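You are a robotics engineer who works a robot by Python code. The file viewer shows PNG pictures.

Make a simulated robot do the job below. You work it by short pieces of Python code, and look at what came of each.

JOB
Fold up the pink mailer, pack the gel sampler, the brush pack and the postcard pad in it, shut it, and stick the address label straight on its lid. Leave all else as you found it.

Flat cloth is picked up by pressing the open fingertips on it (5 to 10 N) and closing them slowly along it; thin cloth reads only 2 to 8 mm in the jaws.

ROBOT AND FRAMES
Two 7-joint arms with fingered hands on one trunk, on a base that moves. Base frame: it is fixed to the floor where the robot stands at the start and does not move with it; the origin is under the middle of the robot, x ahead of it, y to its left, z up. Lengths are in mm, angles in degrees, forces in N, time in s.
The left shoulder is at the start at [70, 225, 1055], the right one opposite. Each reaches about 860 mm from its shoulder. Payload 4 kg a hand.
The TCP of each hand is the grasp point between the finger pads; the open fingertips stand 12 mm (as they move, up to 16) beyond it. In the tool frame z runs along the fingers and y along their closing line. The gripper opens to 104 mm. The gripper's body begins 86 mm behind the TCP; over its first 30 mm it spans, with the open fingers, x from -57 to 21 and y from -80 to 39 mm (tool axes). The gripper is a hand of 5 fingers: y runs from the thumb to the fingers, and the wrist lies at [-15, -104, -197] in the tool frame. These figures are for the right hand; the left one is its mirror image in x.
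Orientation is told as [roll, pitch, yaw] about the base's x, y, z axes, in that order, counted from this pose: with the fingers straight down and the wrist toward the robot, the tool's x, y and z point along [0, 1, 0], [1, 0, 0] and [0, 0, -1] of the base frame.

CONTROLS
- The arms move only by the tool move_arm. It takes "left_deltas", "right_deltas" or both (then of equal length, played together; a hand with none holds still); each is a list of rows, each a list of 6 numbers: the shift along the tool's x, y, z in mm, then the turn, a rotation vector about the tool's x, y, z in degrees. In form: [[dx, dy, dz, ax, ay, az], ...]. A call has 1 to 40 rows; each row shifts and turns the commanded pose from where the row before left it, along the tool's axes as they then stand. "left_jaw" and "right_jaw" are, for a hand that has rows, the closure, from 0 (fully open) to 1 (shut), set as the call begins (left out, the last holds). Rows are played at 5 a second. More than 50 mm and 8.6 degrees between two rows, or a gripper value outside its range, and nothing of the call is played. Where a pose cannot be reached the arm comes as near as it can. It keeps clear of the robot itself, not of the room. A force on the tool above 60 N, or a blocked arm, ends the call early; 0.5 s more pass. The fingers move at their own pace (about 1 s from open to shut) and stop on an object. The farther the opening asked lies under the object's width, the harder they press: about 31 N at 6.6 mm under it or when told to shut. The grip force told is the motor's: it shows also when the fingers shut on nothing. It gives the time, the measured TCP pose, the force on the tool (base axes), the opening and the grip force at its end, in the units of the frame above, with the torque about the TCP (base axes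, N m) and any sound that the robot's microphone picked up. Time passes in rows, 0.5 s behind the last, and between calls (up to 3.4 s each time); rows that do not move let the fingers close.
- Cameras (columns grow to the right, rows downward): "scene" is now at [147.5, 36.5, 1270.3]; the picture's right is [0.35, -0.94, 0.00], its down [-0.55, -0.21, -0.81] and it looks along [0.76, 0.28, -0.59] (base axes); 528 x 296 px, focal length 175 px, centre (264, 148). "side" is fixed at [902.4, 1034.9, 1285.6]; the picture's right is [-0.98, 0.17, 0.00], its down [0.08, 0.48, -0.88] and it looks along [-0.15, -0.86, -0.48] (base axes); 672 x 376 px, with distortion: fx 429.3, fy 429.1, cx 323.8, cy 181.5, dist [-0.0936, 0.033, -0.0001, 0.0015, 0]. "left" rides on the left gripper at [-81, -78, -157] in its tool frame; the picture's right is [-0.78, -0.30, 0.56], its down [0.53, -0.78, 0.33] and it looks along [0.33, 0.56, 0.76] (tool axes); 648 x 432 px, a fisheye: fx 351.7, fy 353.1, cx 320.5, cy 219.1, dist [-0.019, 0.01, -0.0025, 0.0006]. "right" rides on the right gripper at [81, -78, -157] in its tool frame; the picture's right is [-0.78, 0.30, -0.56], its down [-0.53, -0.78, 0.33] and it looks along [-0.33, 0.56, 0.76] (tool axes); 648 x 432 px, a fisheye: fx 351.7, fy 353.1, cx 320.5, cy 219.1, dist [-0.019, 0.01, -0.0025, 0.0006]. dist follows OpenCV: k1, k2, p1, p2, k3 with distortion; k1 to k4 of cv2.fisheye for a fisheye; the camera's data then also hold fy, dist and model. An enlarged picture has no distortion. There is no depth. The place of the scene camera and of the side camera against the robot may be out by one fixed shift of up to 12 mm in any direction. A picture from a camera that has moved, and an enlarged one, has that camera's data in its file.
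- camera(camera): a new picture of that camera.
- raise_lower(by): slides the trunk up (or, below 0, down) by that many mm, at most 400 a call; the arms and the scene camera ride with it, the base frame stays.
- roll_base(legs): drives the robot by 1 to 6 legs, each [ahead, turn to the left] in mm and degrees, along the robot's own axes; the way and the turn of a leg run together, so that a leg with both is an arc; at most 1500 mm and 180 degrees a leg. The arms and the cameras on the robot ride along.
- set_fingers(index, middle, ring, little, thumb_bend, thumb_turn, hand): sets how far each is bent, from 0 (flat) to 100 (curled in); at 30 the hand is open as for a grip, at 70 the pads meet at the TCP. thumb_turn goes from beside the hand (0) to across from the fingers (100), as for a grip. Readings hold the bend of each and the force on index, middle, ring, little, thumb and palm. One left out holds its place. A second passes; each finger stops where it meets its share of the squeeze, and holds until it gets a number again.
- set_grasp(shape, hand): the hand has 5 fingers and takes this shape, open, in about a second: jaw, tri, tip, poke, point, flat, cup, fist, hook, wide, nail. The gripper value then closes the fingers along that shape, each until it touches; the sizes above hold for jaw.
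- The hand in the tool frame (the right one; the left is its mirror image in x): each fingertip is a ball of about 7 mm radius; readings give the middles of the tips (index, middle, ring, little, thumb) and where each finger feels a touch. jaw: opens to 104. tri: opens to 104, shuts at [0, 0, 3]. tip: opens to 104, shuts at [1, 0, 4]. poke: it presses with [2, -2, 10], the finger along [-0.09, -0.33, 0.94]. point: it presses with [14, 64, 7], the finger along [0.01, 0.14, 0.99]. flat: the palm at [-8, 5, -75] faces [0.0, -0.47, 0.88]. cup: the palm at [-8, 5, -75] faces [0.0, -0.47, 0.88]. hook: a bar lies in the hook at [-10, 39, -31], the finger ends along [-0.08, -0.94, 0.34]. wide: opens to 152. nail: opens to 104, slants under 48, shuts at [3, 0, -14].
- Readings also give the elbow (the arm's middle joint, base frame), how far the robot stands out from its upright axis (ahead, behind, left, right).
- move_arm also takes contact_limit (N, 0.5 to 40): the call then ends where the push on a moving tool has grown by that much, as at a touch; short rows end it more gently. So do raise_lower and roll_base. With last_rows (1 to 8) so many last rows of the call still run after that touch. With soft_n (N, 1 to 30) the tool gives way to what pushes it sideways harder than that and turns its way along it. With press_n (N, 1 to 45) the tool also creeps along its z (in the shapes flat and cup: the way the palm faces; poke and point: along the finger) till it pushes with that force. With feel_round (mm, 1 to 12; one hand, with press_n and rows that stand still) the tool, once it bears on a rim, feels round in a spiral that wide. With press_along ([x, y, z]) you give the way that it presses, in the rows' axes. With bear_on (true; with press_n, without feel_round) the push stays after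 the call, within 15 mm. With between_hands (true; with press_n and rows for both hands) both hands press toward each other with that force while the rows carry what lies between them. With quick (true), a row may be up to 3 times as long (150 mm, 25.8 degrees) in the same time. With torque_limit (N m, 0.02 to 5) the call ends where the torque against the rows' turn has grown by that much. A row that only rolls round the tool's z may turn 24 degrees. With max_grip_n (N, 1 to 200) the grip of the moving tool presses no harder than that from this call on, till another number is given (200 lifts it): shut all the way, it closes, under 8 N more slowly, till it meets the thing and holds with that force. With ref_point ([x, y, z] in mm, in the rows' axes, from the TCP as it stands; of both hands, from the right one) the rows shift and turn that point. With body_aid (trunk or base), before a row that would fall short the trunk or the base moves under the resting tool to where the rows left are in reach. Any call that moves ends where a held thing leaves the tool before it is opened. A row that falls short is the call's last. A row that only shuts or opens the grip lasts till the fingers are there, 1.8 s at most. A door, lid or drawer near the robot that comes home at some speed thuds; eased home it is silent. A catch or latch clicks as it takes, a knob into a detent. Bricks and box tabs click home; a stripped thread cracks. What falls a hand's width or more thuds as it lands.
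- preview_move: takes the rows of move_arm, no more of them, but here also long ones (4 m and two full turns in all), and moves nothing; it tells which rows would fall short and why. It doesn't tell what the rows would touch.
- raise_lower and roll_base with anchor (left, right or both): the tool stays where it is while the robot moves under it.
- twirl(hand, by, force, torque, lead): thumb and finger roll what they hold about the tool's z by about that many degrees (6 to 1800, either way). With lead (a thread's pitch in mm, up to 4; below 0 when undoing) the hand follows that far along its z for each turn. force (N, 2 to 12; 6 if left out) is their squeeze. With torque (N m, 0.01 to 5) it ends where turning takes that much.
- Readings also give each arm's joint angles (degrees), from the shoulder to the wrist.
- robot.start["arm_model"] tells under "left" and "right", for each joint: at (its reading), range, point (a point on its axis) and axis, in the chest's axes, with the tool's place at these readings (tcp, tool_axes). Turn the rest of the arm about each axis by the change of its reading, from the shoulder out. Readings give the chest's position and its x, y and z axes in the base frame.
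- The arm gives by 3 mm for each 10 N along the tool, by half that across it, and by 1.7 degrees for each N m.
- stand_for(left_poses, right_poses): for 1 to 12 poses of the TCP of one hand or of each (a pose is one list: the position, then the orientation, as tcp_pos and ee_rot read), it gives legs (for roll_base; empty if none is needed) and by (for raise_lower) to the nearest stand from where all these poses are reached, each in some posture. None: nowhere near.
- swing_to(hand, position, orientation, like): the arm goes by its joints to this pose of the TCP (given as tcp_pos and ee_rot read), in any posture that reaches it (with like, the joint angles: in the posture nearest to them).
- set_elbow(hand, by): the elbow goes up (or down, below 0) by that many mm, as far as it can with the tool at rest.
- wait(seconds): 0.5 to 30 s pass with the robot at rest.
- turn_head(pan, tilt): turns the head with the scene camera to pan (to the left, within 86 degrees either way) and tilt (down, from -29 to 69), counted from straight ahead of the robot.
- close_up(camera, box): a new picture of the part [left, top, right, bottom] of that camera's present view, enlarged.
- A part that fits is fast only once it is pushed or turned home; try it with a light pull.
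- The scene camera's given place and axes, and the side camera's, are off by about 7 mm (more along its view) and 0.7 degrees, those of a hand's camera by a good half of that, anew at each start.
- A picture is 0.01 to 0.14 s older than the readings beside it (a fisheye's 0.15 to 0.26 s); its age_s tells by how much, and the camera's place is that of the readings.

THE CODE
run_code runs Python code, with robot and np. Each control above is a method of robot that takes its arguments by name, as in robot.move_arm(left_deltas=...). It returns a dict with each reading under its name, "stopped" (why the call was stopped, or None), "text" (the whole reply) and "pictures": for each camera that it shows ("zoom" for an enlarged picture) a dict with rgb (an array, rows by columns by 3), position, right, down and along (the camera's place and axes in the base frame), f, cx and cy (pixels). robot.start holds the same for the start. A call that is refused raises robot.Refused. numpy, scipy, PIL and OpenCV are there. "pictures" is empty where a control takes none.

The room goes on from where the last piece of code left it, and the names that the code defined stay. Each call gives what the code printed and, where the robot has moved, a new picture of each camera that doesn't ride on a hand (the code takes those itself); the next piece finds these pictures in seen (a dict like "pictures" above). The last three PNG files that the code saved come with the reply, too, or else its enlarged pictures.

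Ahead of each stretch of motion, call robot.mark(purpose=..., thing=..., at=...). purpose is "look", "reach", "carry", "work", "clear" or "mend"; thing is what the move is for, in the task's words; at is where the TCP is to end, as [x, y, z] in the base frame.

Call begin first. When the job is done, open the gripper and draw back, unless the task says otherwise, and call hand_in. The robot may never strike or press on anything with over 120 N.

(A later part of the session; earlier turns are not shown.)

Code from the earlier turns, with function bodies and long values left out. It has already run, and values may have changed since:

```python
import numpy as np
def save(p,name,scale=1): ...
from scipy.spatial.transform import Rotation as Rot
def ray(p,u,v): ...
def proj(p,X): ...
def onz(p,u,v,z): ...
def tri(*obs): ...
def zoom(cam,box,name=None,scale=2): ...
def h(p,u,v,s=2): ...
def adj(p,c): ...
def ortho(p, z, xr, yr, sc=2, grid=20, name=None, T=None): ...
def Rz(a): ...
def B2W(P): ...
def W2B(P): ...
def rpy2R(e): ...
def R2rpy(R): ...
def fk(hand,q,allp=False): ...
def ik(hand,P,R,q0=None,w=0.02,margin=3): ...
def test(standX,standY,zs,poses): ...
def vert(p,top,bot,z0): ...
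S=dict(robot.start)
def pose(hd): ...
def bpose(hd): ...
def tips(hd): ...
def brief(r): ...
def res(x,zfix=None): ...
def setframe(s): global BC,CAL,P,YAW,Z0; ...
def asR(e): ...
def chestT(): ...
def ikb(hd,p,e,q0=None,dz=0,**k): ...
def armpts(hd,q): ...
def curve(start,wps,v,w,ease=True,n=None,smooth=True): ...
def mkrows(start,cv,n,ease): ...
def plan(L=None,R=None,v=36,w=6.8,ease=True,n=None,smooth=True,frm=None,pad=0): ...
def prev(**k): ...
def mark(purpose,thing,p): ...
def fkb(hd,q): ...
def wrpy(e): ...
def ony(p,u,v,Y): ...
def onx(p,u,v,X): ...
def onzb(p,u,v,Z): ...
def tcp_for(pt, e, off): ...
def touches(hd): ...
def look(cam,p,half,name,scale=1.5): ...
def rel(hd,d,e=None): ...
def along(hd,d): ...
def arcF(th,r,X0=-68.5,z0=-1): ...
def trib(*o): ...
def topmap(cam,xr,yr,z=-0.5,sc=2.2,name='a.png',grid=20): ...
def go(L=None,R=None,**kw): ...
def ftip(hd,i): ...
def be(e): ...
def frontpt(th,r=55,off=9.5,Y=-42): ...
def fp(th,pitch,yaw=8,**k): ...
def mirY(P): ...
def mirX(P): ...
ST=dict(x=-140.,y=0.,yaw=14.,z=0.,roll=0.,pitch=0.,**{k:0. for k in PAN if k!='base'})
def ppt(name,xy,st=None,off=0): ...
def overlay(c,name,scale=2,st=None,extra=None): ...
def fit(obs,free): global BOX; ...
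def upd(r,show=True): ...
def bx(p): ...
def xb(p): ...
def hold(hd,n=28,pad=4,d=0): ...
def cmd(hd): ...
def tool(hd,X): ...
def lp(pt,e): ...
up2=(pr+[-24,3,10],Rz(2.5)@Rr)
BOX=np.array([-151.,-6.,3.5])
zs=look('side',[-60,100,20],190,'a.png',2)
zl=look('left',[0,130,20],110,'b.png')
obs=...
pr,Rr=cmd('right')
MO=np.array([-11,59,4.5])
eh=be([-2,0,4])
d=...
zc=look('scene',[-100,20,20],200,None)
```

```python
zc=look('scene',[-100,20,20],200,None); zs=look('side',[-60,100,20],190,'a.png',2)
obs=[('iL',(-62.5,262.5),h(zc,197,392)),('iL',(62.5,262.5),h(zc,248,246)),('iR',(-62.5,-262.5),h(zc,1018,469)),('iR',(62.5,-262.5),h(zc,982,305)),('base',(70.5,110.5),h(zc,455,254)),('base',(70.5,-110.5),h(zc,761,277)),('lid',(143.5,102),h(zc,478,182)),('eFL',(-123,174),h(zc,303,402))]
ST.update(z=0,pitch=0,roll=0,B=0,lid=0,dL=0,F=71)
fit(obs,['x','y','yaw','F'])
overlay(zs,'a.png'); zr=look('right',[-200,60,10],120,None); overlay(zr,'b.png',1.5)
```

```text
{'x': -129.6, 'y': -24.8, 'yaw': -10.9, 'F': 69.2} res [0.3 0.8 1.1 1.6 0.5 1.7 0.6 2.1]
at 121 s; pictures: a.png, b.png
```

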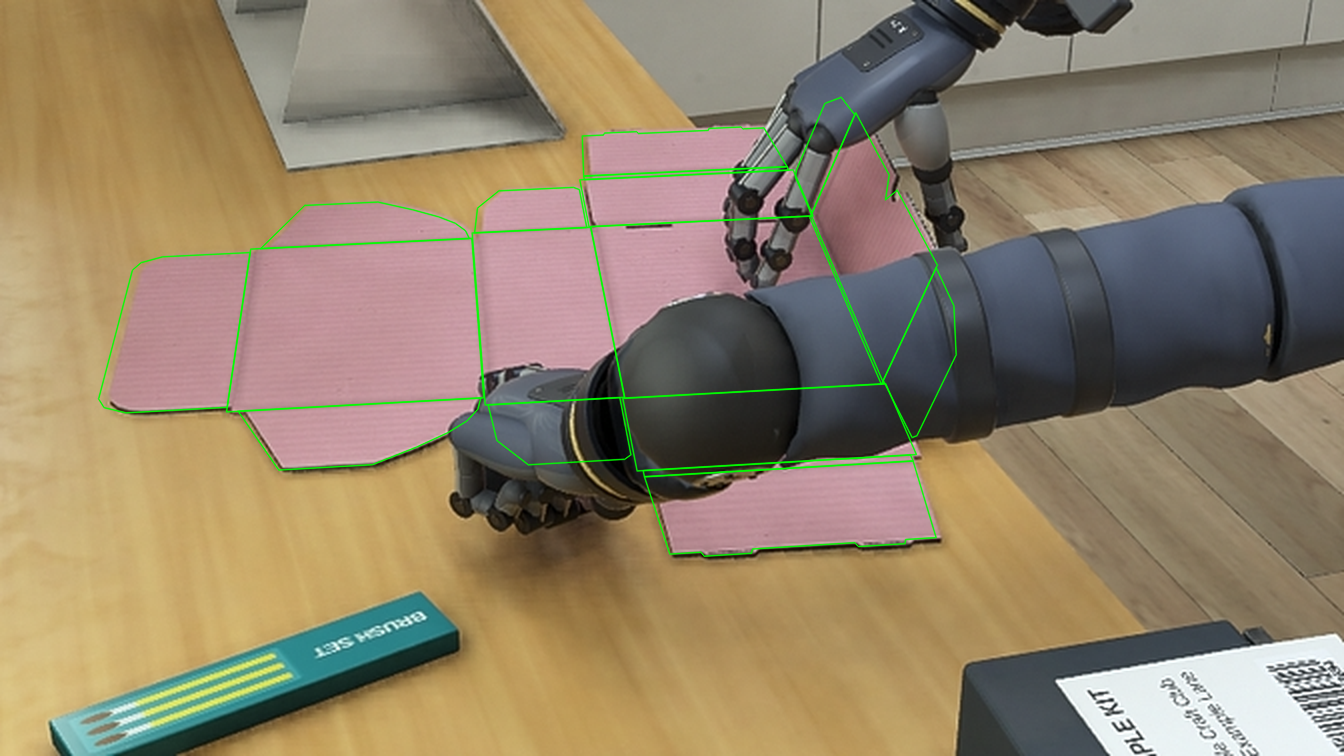

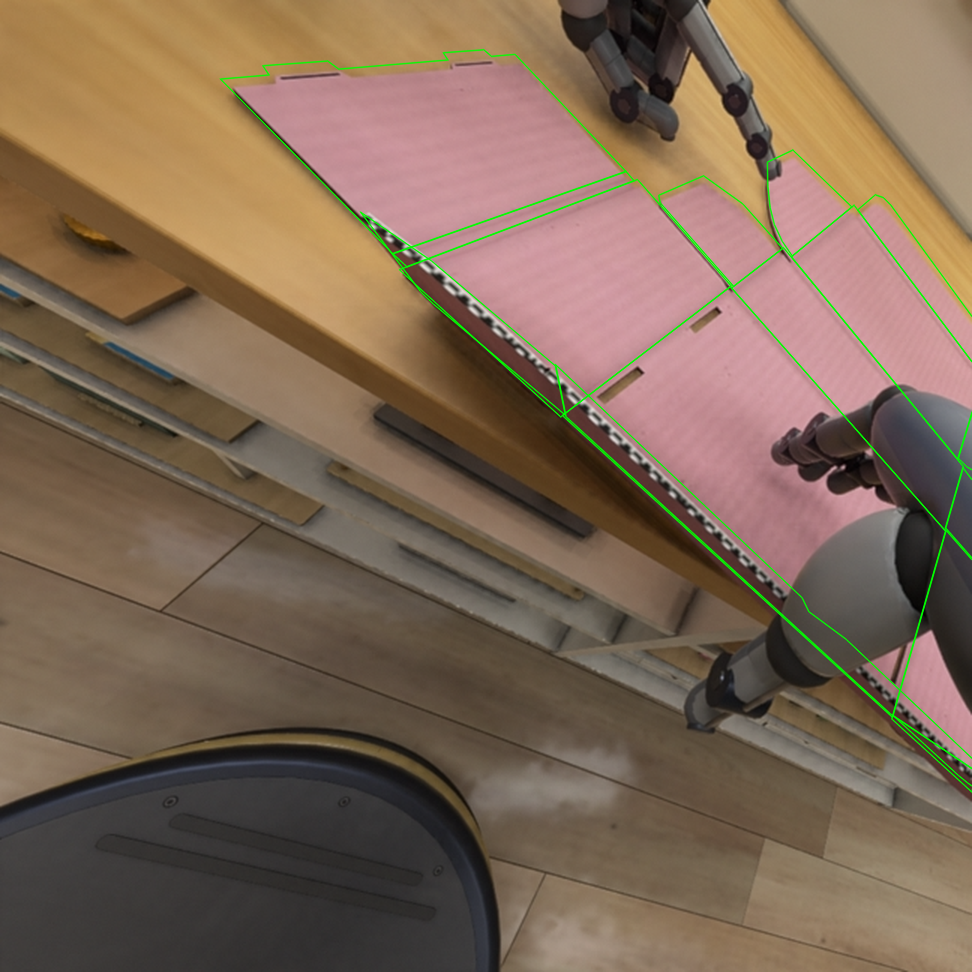

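```python
pr,Rr=bpose('right')
eL=[0,6,-82]
mark('mend','pink mailer',[-160,-10,14])
r=go(L=[lp([25,150,34],[0,-4,-78]),lp([2,192,22],[0,4,-81])],R=[(pr+[-6,-2,35],[0,0,0]),([-195,-8,92],[0,0,0])],v=30,show=False)
r=go(L=[lp([-8,196,5.5],eL)],R=[([-165,-12,90],[-1,0,0]),([-150,-12,60],[-2,0,0]),([-150,-12,22],[-2,0,0])],v=28,right_jaw=0.57)
print(S['right_fingertips']); print(xb(tips('right')[[0,1,4]]),xb(tips('left')[0]))
zc=look('scene',[-100,20,20],200,None); overlay(zc,'c.png')
```

```text
>> ["left joints allow a turn about the tool's z of: [20.0, -190.0]", "right joints allow a turn about the tool's z of: [20.0, -250.0]"]
t 123.5 stopped: None {}
  L [ -7.4 291.5  -8.8] [ -0.1   5.9 -81.7] F [-0.5 -0.3 -0.3] w 51.3 ff [0.1, 0.0, 0.1, 0.0, 0.1, 0.0] q [ 53  25 -41  49  76 -79 -74]
  R [-150.3  -11.4   20.1] [-1.5  0.1 -0.3] F [ 1.  -0.6 -0.3] w 47.2 ff [0.0, 0.0, 0.0, 0.1, 0.1, 0.1] q [ 24  19 -46 114   3 -92  48]
  >> ["left joints allow a turn about the tool's z of: [20.0, -190.0]", "right joints allow a turn about the tool's z of: [50.0, -230.0]"]
[[6.0, 29.7, 4.2], [-10.6, 29.3, 4.2], [-27.4, 29.9, 1.3], [-42.1, 32.6, -11.9], [-0.4, -32.7, 3.3]]
[[  5.23  20.5   15.71]
 [  7.9    4.12  16.14]
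 [-54.92   2.7   16.88]] [ 80.88 237.34   5.05]
at 123 s; pictures: scene, side, c.png
```

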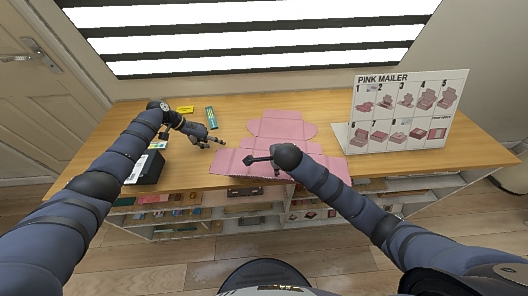

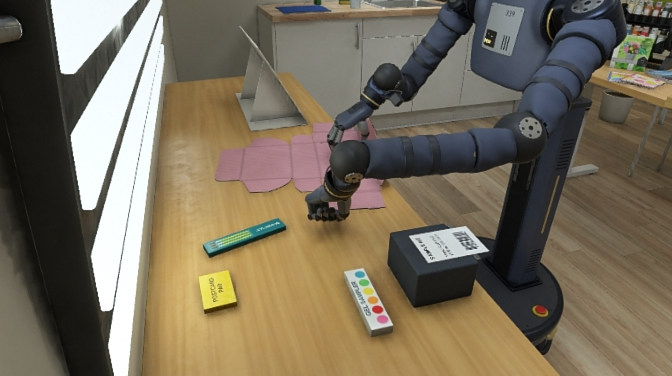

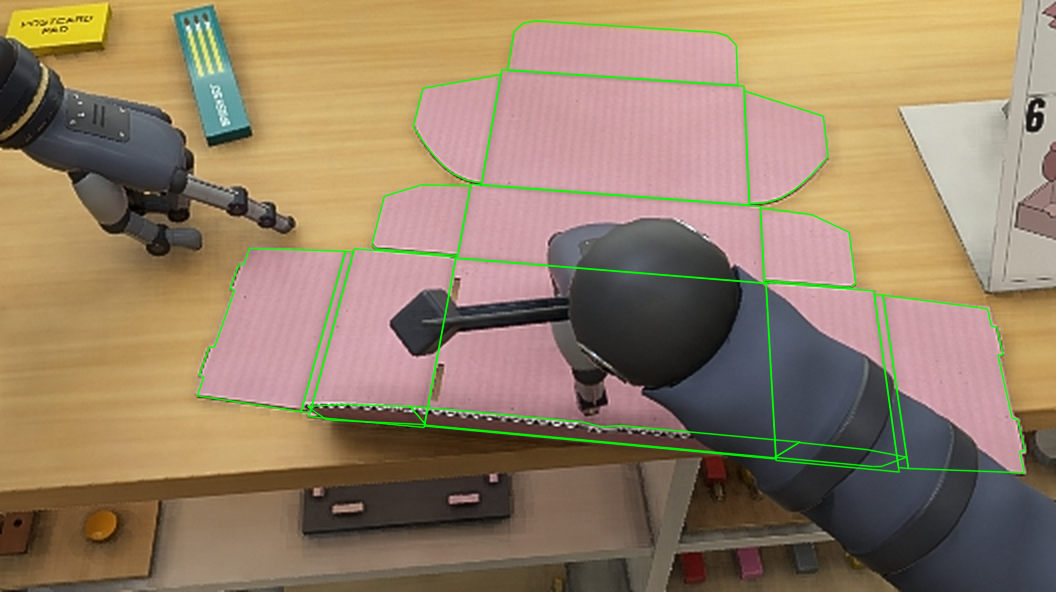

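```python
r=go(L=[lp([-16,197,3.9],eL),lp([-96,211,3.9],eL)],R=[([-153,-11,15],[-2,0,0]),([-189,-10,14.5],[-2,0,2])],v=13,pad=1,ease=True)
zc=look('scene',[-130,20,20],200,'c.png',2); zs=look('side',[-60,60,20],190,'a.png',2)
```

```text
t 125.6 stopped: None {}
  L [-98.5 309.3  -8.4] [  0.    6.2 -82.2] F [-0.5  0.8  0.1] w 51.4 ff [0.6, 0.0, 0.0, 0.0, 0.0, 0.0] q [ 39  40 -39  79  78 -78 -63]
  R [-188.9  -11.    15.2] [-2.6  0.2  1.8] F [-0.6 -0.  -0.5] w 44.4 ff [0.0, 0.1, 0.1, 0.0, 0.1, 0.0] q [ 20  21 -48 120   0 -94  49]
  >> ["left joints allow a turn about the tool's z of: [120.0, -180.0]", "right joints allow a turn about the tool's z of: [50.0, -240.0]"]
at 126 s; pictures: scene, side, c.png, a.png
```

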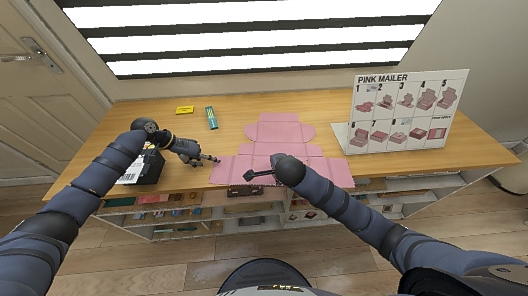

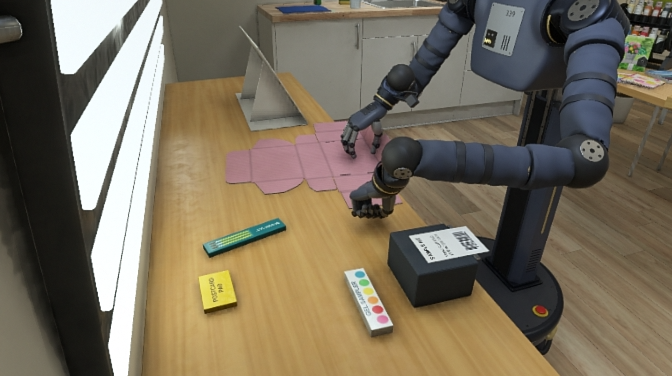

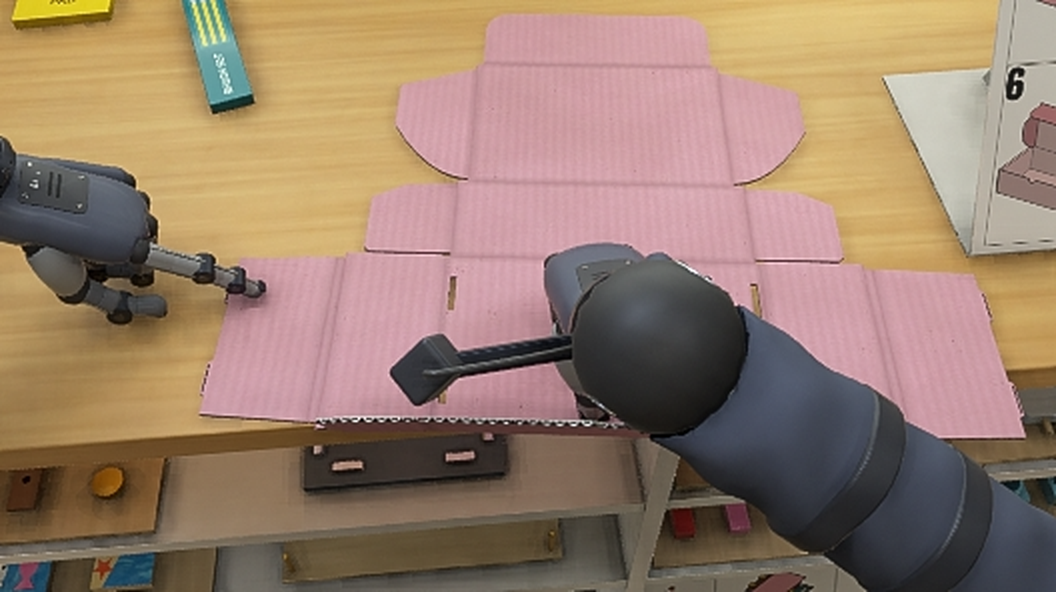

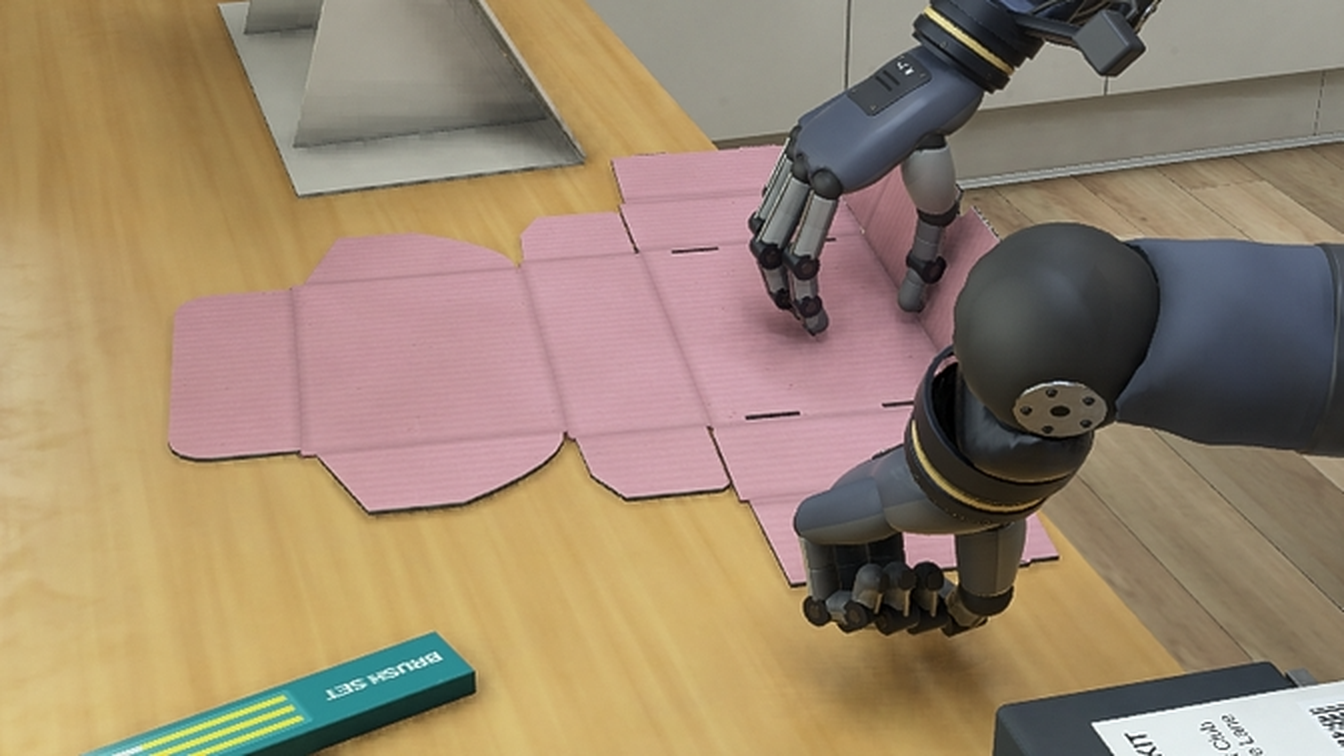

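```python
obs=[('iL',(-62.5,262.5),h(zc,200,414)),('iR',(-62.5,-262.5),h(zc,1025,437)),('iR',(62.5,-262.5),h(zc,975,274)),('base',(70.5,110.5),h(zc,451,253)),('base',(70.5,-110.5),h(zc,756,261)),('lid',(143.5,102),h(zc,468,179)),('eFL',(-123,174),h(zc,318,422)),
('dL',(246,165),h(zs,369,511)),('base',(70.5,110.5),h(zs,710,427)),('iL',(-62.5,262.5),h(zs,1058,556)),('iR',(62.5,-262.5),h(zs,611,159))]
fit(obs,['x','y','yaw','F'])
mark('work','pink mailer base',[-189,-11,11])
r=hold('right',14,pad=3,d=2)
print(r.get('right_touch'),tips('right'),xb(tips('right')[[0,1,4]]))
```

```text
{'x': -154.7, 'y': -27.9, 'yaw': -6.6, 'F': 70.0} res [1.4 0.6 2.1 2.1 1.  0.7 0.1 1.2 2.3 1.6 1.8]
t 126.9 stopped: None {}
  L [-97.8 307.5  -7.6] [  0.1   6.2 -82.2] F [-0.2 -0.1 -0.8] w 51.3 ff [0.2, 0.0, 0.0, 0.0, 0.0, 0.0] q [ 39  39 -39  79  78 -78 -63]
  R [-186.1  -11.2   10.8] [-2.2 -0.4  1.7] F [-0.4 -2.2 14. ] w 44.8 ff [10.5, 0.0, 0.0, 0.0, 4.0, 0.1] q [ 20  21 -48 119   0 -92  49]
  >> ["right joints allow a turn about the tool's z of: [50.0, -240.0]"]
[[10.2, 30.4, 11.9], None, None, None, [3.4, -34.4, 10.6]] [[-157.08   -4.3     6.58]
 [-156.27  -21.2     6.44]
 [-155.4   -37.72   10.78]
 [-152.38  -51.82   24.55]
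 [-216.37  -12.43    7.51]] [[ -5.05  23.17   6.58]
 [ -2.31   6.47   6.44]
 [-63.02   8.3    7.51]]
at 127 s; pictures: scene, side
```

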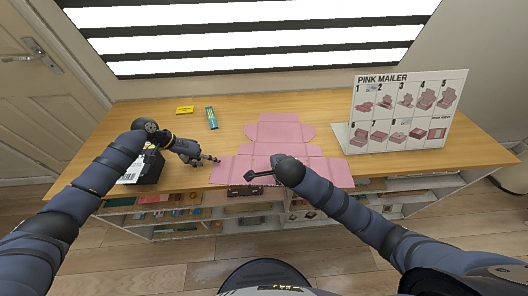

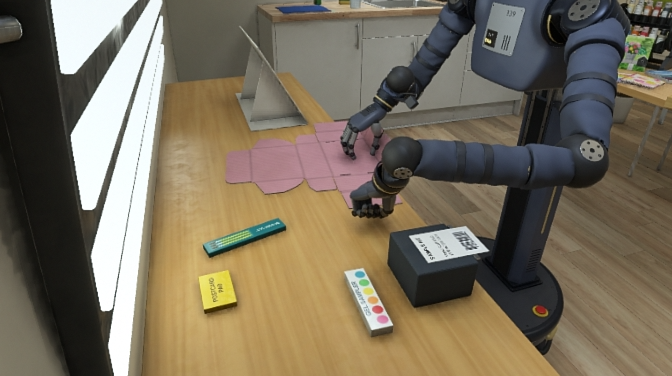

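```python
eE=[0,0,-70]
mark('reach','pink mailer lid',lp(bx([188,190,7]),eE)[0])
r=go(L=[lp([-85,208,22],[0,5,-81]),lp([0,185,26],[0,2,-74]),lp(bx([184,190,7]),eE)],v=32,show=False)
def rock(ps,a,piv=np.array([-198,0,-3.])):
    Q=Rot.from_euler('y',a,degrees=True).as_matrix(); return (piv+Q@(ps[0]-piv),Q@ps[1])
c0=cmd('right')
mark('work','pink mailer',rock(c0,-15)[0])
r=go(R=[rock(c0,a) for a in(-5,-10,-15)],frm={'right':c0},w=3,pad=1,press_n=14,bear_on=True)
zc=look('scene',[-100,20,20],200,'c.png',2); zs=look('side',[-20,60,20],190,'a.png',2); zl=look('left',[20,100,20],110,'b.png')
```

```text
>> ["left joints allow a turn about the tool's z of: [10.0, -160.0]"]
t 131.0 stopped: None {}
  L [ 28.7 233.8 -17.9] [  0.1   0.  -70.1] F [ 0.1 -0.3  0.1] w 51.2 ff [0.1, 0.0, 0.1, 0.1, 0.1, 0.1] q [ 55  17 -39  41  75 -69 -68]
  R [-192.9   -9.7   14.4] [ -2.7 -14.5   2.4] F [-6.4 -0.5 13. ] w 40.0 ff [2.0, 0.0, 0.0, 0.1, 12.1, 0.0] q [ 13  25 -54 124 -18 -82  55]
  >> ["right joints allow a turn about the tool's z of: [70.0, -300.0]"]
at 131 s; pictures: scene, side, c.png, a.png, b.png
```

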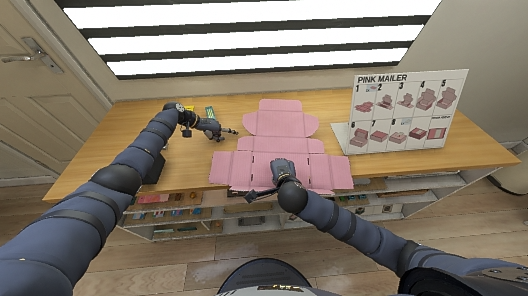

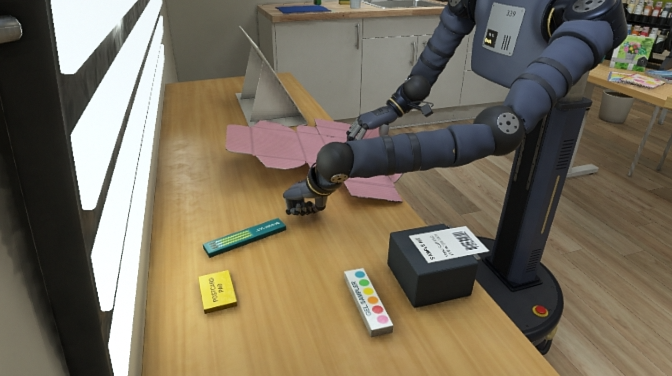

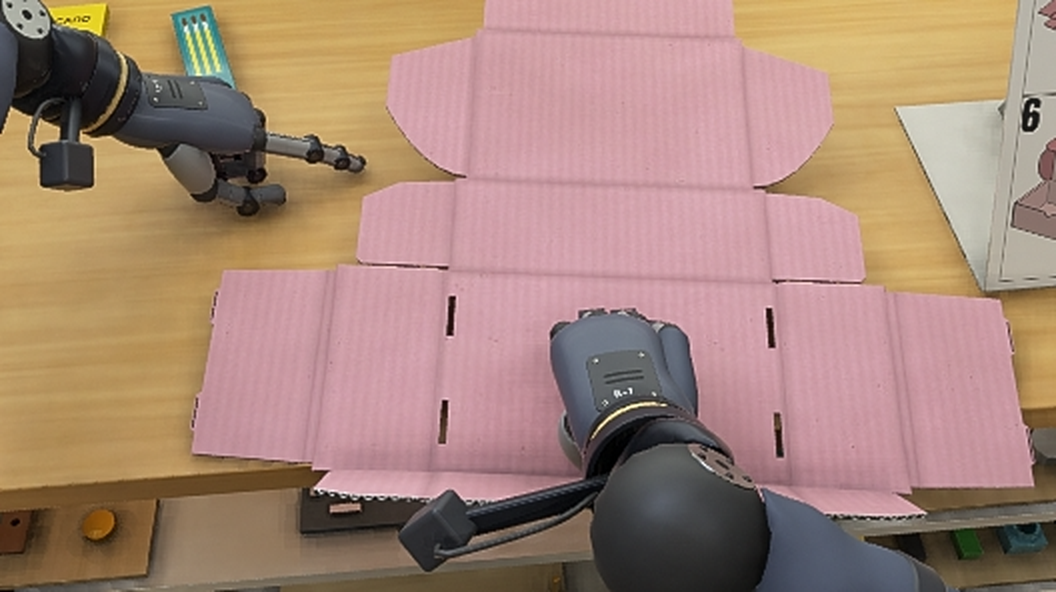

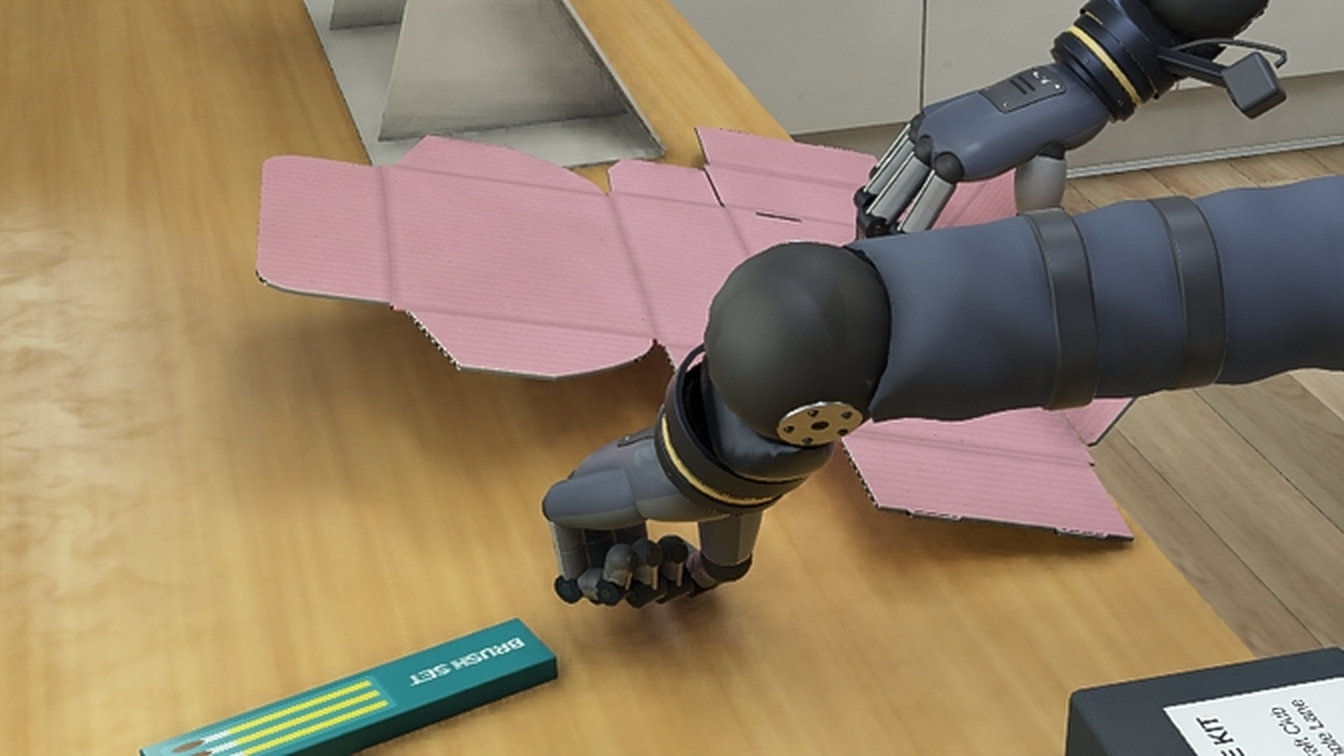

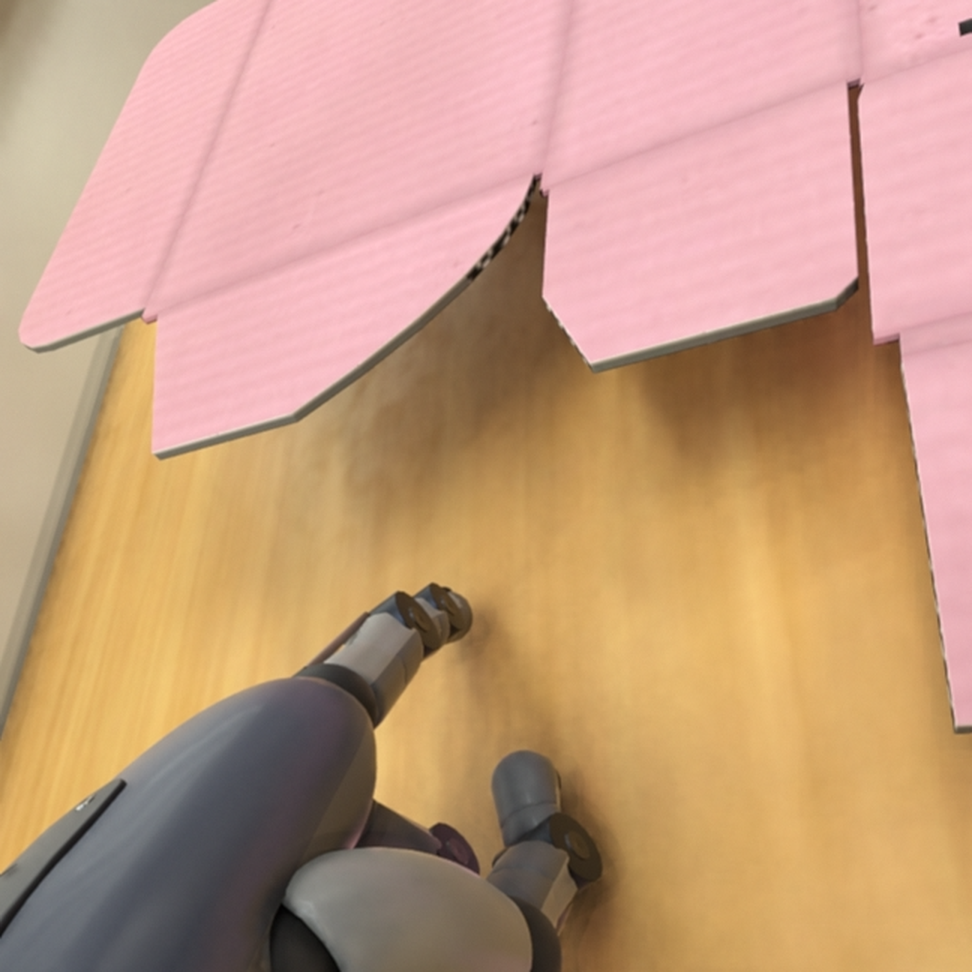

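```python
obs=[('iL',(-62.5,262.5),h(zc,192,453)),('iL',(62.5,262.5),h(zc,223,270)),('iR',(-62.5,-262.5),h(zc,1032,486)),('iR',(62.5,-262.5),h(zc,1001,300)),('base',(70.5,110.5),h(zc,450,268)),('base',(70.5,-110.5),h(zc,773,280)),('lid',(143.5,102),h(zc,467,177)),
('dL',(246,165),h(zs,459,365)),('iL',(-62.5,262.5),h(zs,1133,537)),('iR',(62.5,-262.5),h(zs,695,128)),('lid',(143.5,102),h(zs,655,339)),('lid',(143.5,102),h(zl,538,175,1.5)),('dL',(246,165),h(zl,155,453,1.5)),('base',(70.5,110.5),h(zl,854,82,1.5))]
ST.update(z=10,pitch=-14)
fit(obs,['x','y','z','yaw','pitch','roll','B','lid'])
for nm,q in [('dL',(178,150)),('dL',(200,165)),('lid',(185,102)),('eBL',(123,174))]: print(nm,q,ppt(nm,q))
BOX[0]+=1.5
W=[lp(bx([180,160,12]),[0,-4,-71]),lp(bx([178,125,24]),[0,-13,-73]),lp(bx([178,92,34]),[0,-20,-75])]
mark('reach','pink mailer lid',W[-1][0])
prev(L=W)
```

```text
{'x': -156.8, 'y': -27.7, 'z': 10.9, 'yaw': -6.9, 'pitch': -14.1, 'roll': 1.7, 'B': -2.4, 'lid': 1.7} res [1.2 1.2 1.  1.5 1.5 1.5 0.9 0.8 1.5 1.9 1.8 0.8 1.9 1.5]
dL (178, 150) [ 32.16 100.45  54.52]
dL (200, 165) [ 55.11 112.78  60.03]
lid (185, 102) [33.48 51.96 54.72]
eBL (123, 174) [-18.35 130.72  43.13]
4 rows: every row is in reach
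left fingertips at the last pose, as now bent (base frame): [[830.0, 67.0, 800.0], [808.0, 175.0, 795.0], [820.0, 185.0, 799.0], [831.0, 190.0, 802.0], [800.0, 123.0, 780.0]]
at 131 s; pictures: scene, side
```

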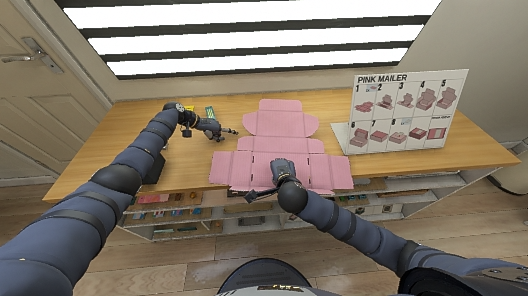

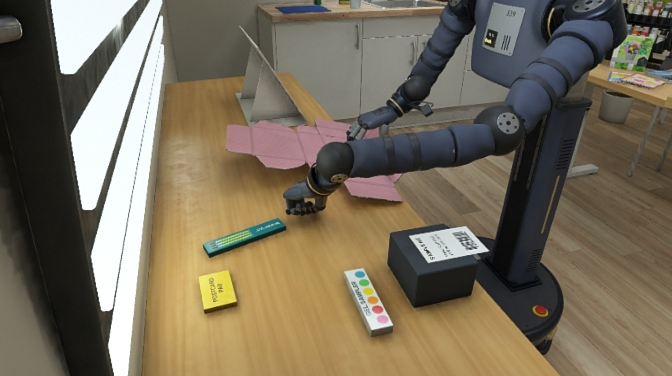

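```python
W[-1]=lp(bx([180,90,36]),[0,-20,-75])
r=go(L=W,v=24,show=False)
c1=cmd('right')
mark('work','pink mailer back wall',rock(c1,16)[0])
r=go(R=[rock(c1,a) for a in(5,10,16)],frm={'right':c1},w=3,pad=3,press_n=26,bear_on=True)
print(r.get('right_touch'),r.get('left_touch'),xb(tips('right')[[0,1,4]]),xb(tips('left')[0]))
zc=look('scene',[-100,20,20],200,'c.png',2); zs=look('side',[-40,60,20],190,'a.png',2); zl=look('left',[0,80,20],110,'b.png')
```

```text
>> ["left joints allow a turn about the tool's z of: [10.0, -170.0]"]
t 134.9 stopped: None {}
  L [ 24.4 122.7 -17.6] [ -0.3 -20.2 -74.8] F [ 0.2  2.3 -4.4] w 51.9 ff [3.6, 0.0, 0.0, 0.0, 0.0, 0.0] q [ 50   9 -30  36  86 -64 -83]
  R [-184.5  -10.2   10.7] [-1.7 -0.3  2.2] F [-1.7 -0.4 26.6] w 43.3 ff [17.8, 1.3, 0.1, 0.1, 6.6, 0.0] q [ 19  21 -47 119   0 -91  48]
  >> ["right joints allow a turn about the tool's z of: [50.0, -240.0]"]
[[9.8, 23.3, 10.7], [-6.9, 27.0, 11.1], None, None, [3.2, -32.8, 12.2]] [[-14.0, 67.7, -55.4], None, None, None, None] [[-10.55  22.21   7.78]
 [ -2.24   7.75   7.97]
 [-59.49   7.85   7.5 ]] [183.12  91.35  38.47]
at 135 s; pictures: scene, side, c.png, a.png, b.png
```

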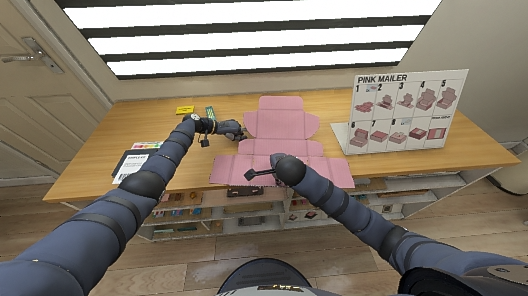

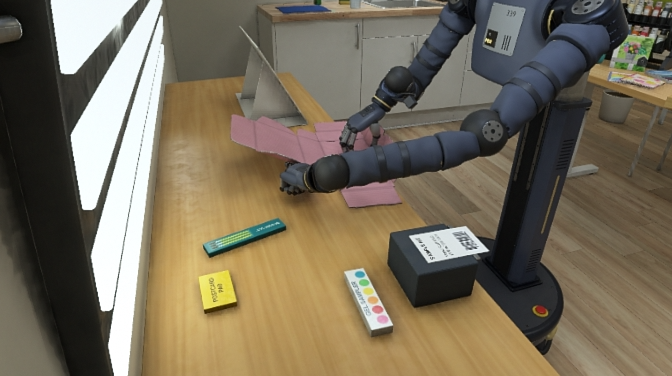

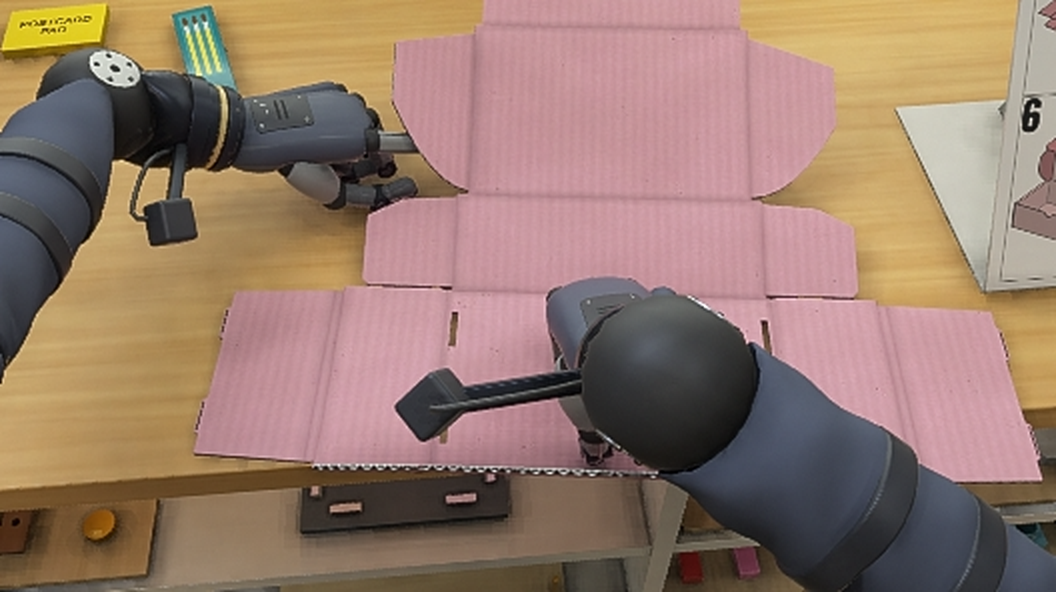

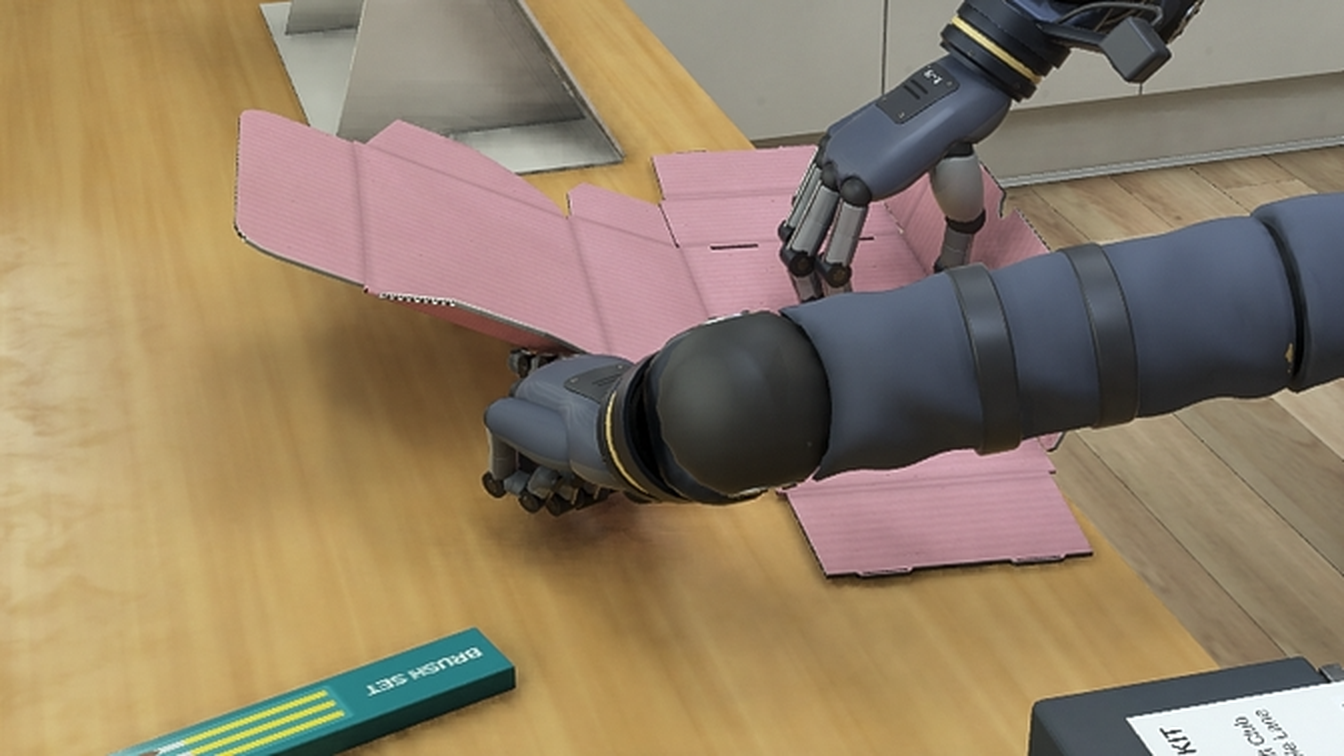

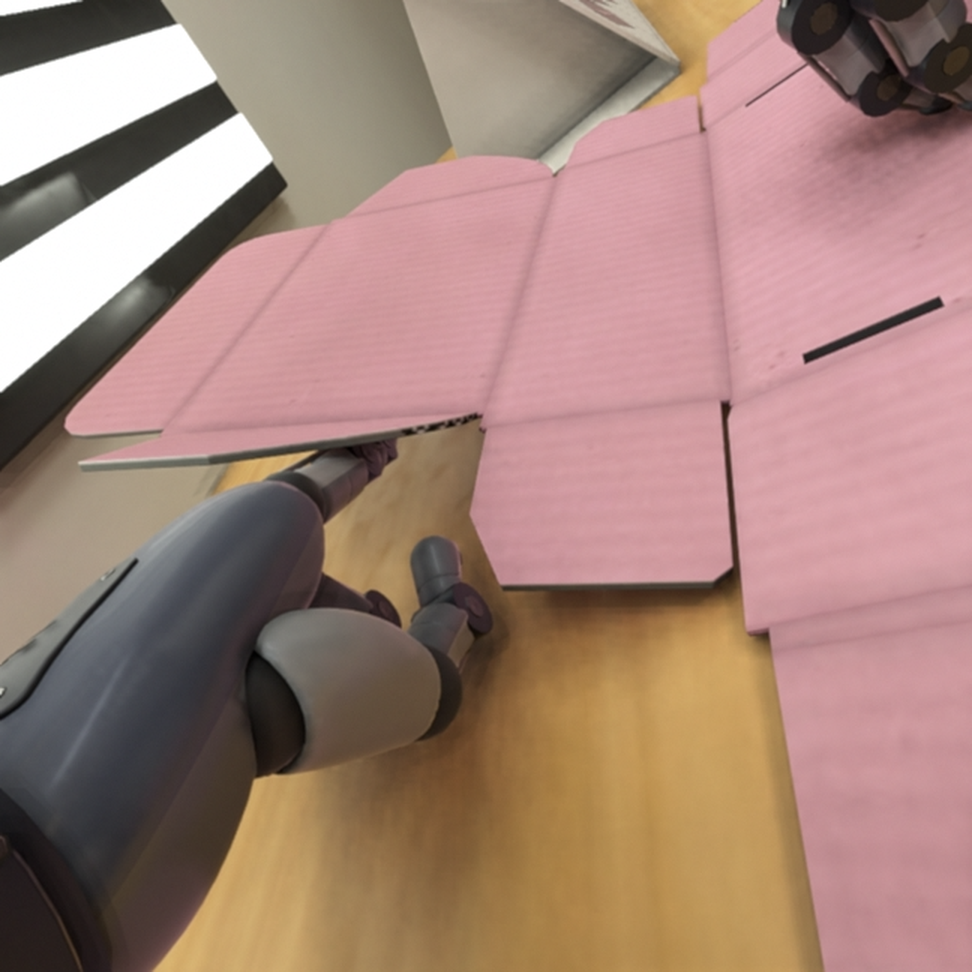

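```python
obs=[('iL',(-62.5,262.5),h(zc,194,454)),('iL',(62.5,262.5),h(zc,234,292)),('iR',(-62.5,-262.5),h(zc,1041,481)),('iR',(62.5,-262.5),h(zc,992,312)),('base',(70.5,110.5),h(zc,452,289)),('lid',(143.5,102),h(zc,468,191)),
('iL',(-62.5,262.5),h(zs,1092,552)),('iR',(62.5,-262.5),h(zs,653,156)),('lid',(276,102),h(zs,364,287)),('dL',(246,165),h(zs,381,296)),('lid',(143.5,102),h(zl,480,413,1.5))]
ST.update(z=0,pitch=0,roll=0,B=24,dL=20)
fit(obs,['x','y','yaw','B','lid','dL'])
def backpt(th,r,Y=88,off=9):
    t=np.radians(th); return bx([69+r*np.cos(t)+off*np.sin(t),Y,-1.5+r*np.sin(t)-off*np.cos(t)])
W=[lp(backpt(t,rr),[0,pt,y]) for t,rr,pt,y in [(32,108,-27,-77),(43,90,-30,-80),(58,71,-28,-86),(76,60,-22,-96),(92,58,-12,-105),(105,58,-4,-111)]]
W2=[lp(backpt(t,rr),[0,pt,y]) for t,rr,pt,y in [(118,58,0,-112),(132,58,2,-112)]]
prev(L=W+W2,v=16,w=5)
```

```text
{'x': -152.4, 'y': -28.0, 'yaw': -7.6, 'B': 27.6, 'lid': -7.2, 'dL': 28.7} res [ 4.7  4.   0.8  2.9  1.6  2.7  6.7  1.9  8.6 25.4  4.4]
13 rows: every row is in reach
left fingertips at the last pose, as now bent (base frame): [[696.0, 58.0, 812.0], [739.0, 152.0, 849.0], [754.0, 151.0, 854.0], [766.0, 147.0, 857.0], [703.0, 124.0, 817.0]]
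at 135 s; pictures: scene, side
```

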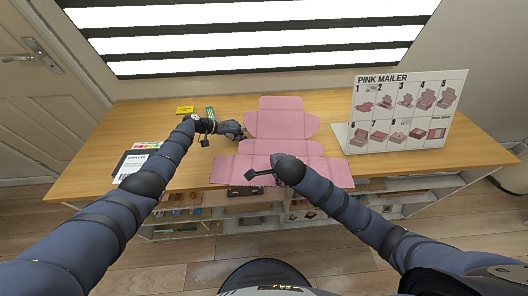

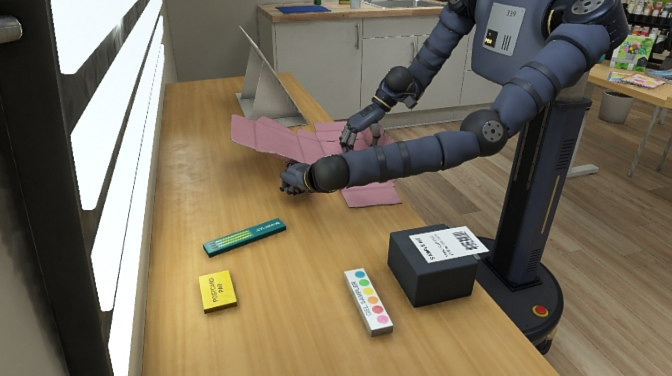

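```python
fit([o for o in obs if o[0]!='dL'],['x','y','yaw','B','lid'])
W=[lp(backpt(t,rr),[0,pt,y]) for t,rr,pt,y in [(32,108,-27,-77),(43,90,-30,-80),(58,71,-28,-86),(76,60,-22,-96),(92,58,-12,-105),(105,58,-4,-111)]]
mark('work','pink mailer back wall',W[-1][0])
r=go(L=W,v=13,w=4.5,pad=1)
print(r.get('right_touch'),r.get('left_touch'),xb(tips('left')[0]))
ST.update(B=105,lid=0,dL=10)
zc=look('scene',[-100,20,60],220,None); zs=look('side',[-100,30,80],200,None); overlay(zc,'c.png'); overlay(zs,'a.png')
```

```text
{'x': -154.8, 'y': -27.7, 'yaw': -7.0, 'B': 25.3, 'lid': -0.1} res [0.2 2.  0.4 3.  1.4 1.1 2.1 2.3 0.2 0.9]
t 138.2 stopped: None {}
  L [-34.6 132.5  28. ] [  -0.2   -4.2 -110.5] F [2.5 0.7 1.3] w 53.6 ff [2.3, 0.0, 0.1, 0.1, 0.0, 0.0] q [ 60   8 -43  40  81 -91 -92]
  R [-184.8   -9.    11. ] [-1.6  0.2  2.2] F [ 0.3  0.1 25.3] w 43.3 ff [13.0, 0.4, 0.1, 0.1, 11.8, 0.0] q [ 19  21 -47 118   1 -91  48]
  >> ["left joints allow a turn about the tool's z of: [10.0, -200.0]"]
[[9.0, 25.3, 10.9], [-7.1, 28.2, 10.3], None, None, [3.0, -32.6, 11.2]] [[-23.6, 104.7, -28.4], None, None, None, None] [59.83 83.25 64.09]
at 139 s; pictures: scene, side, c.png, a.png
```

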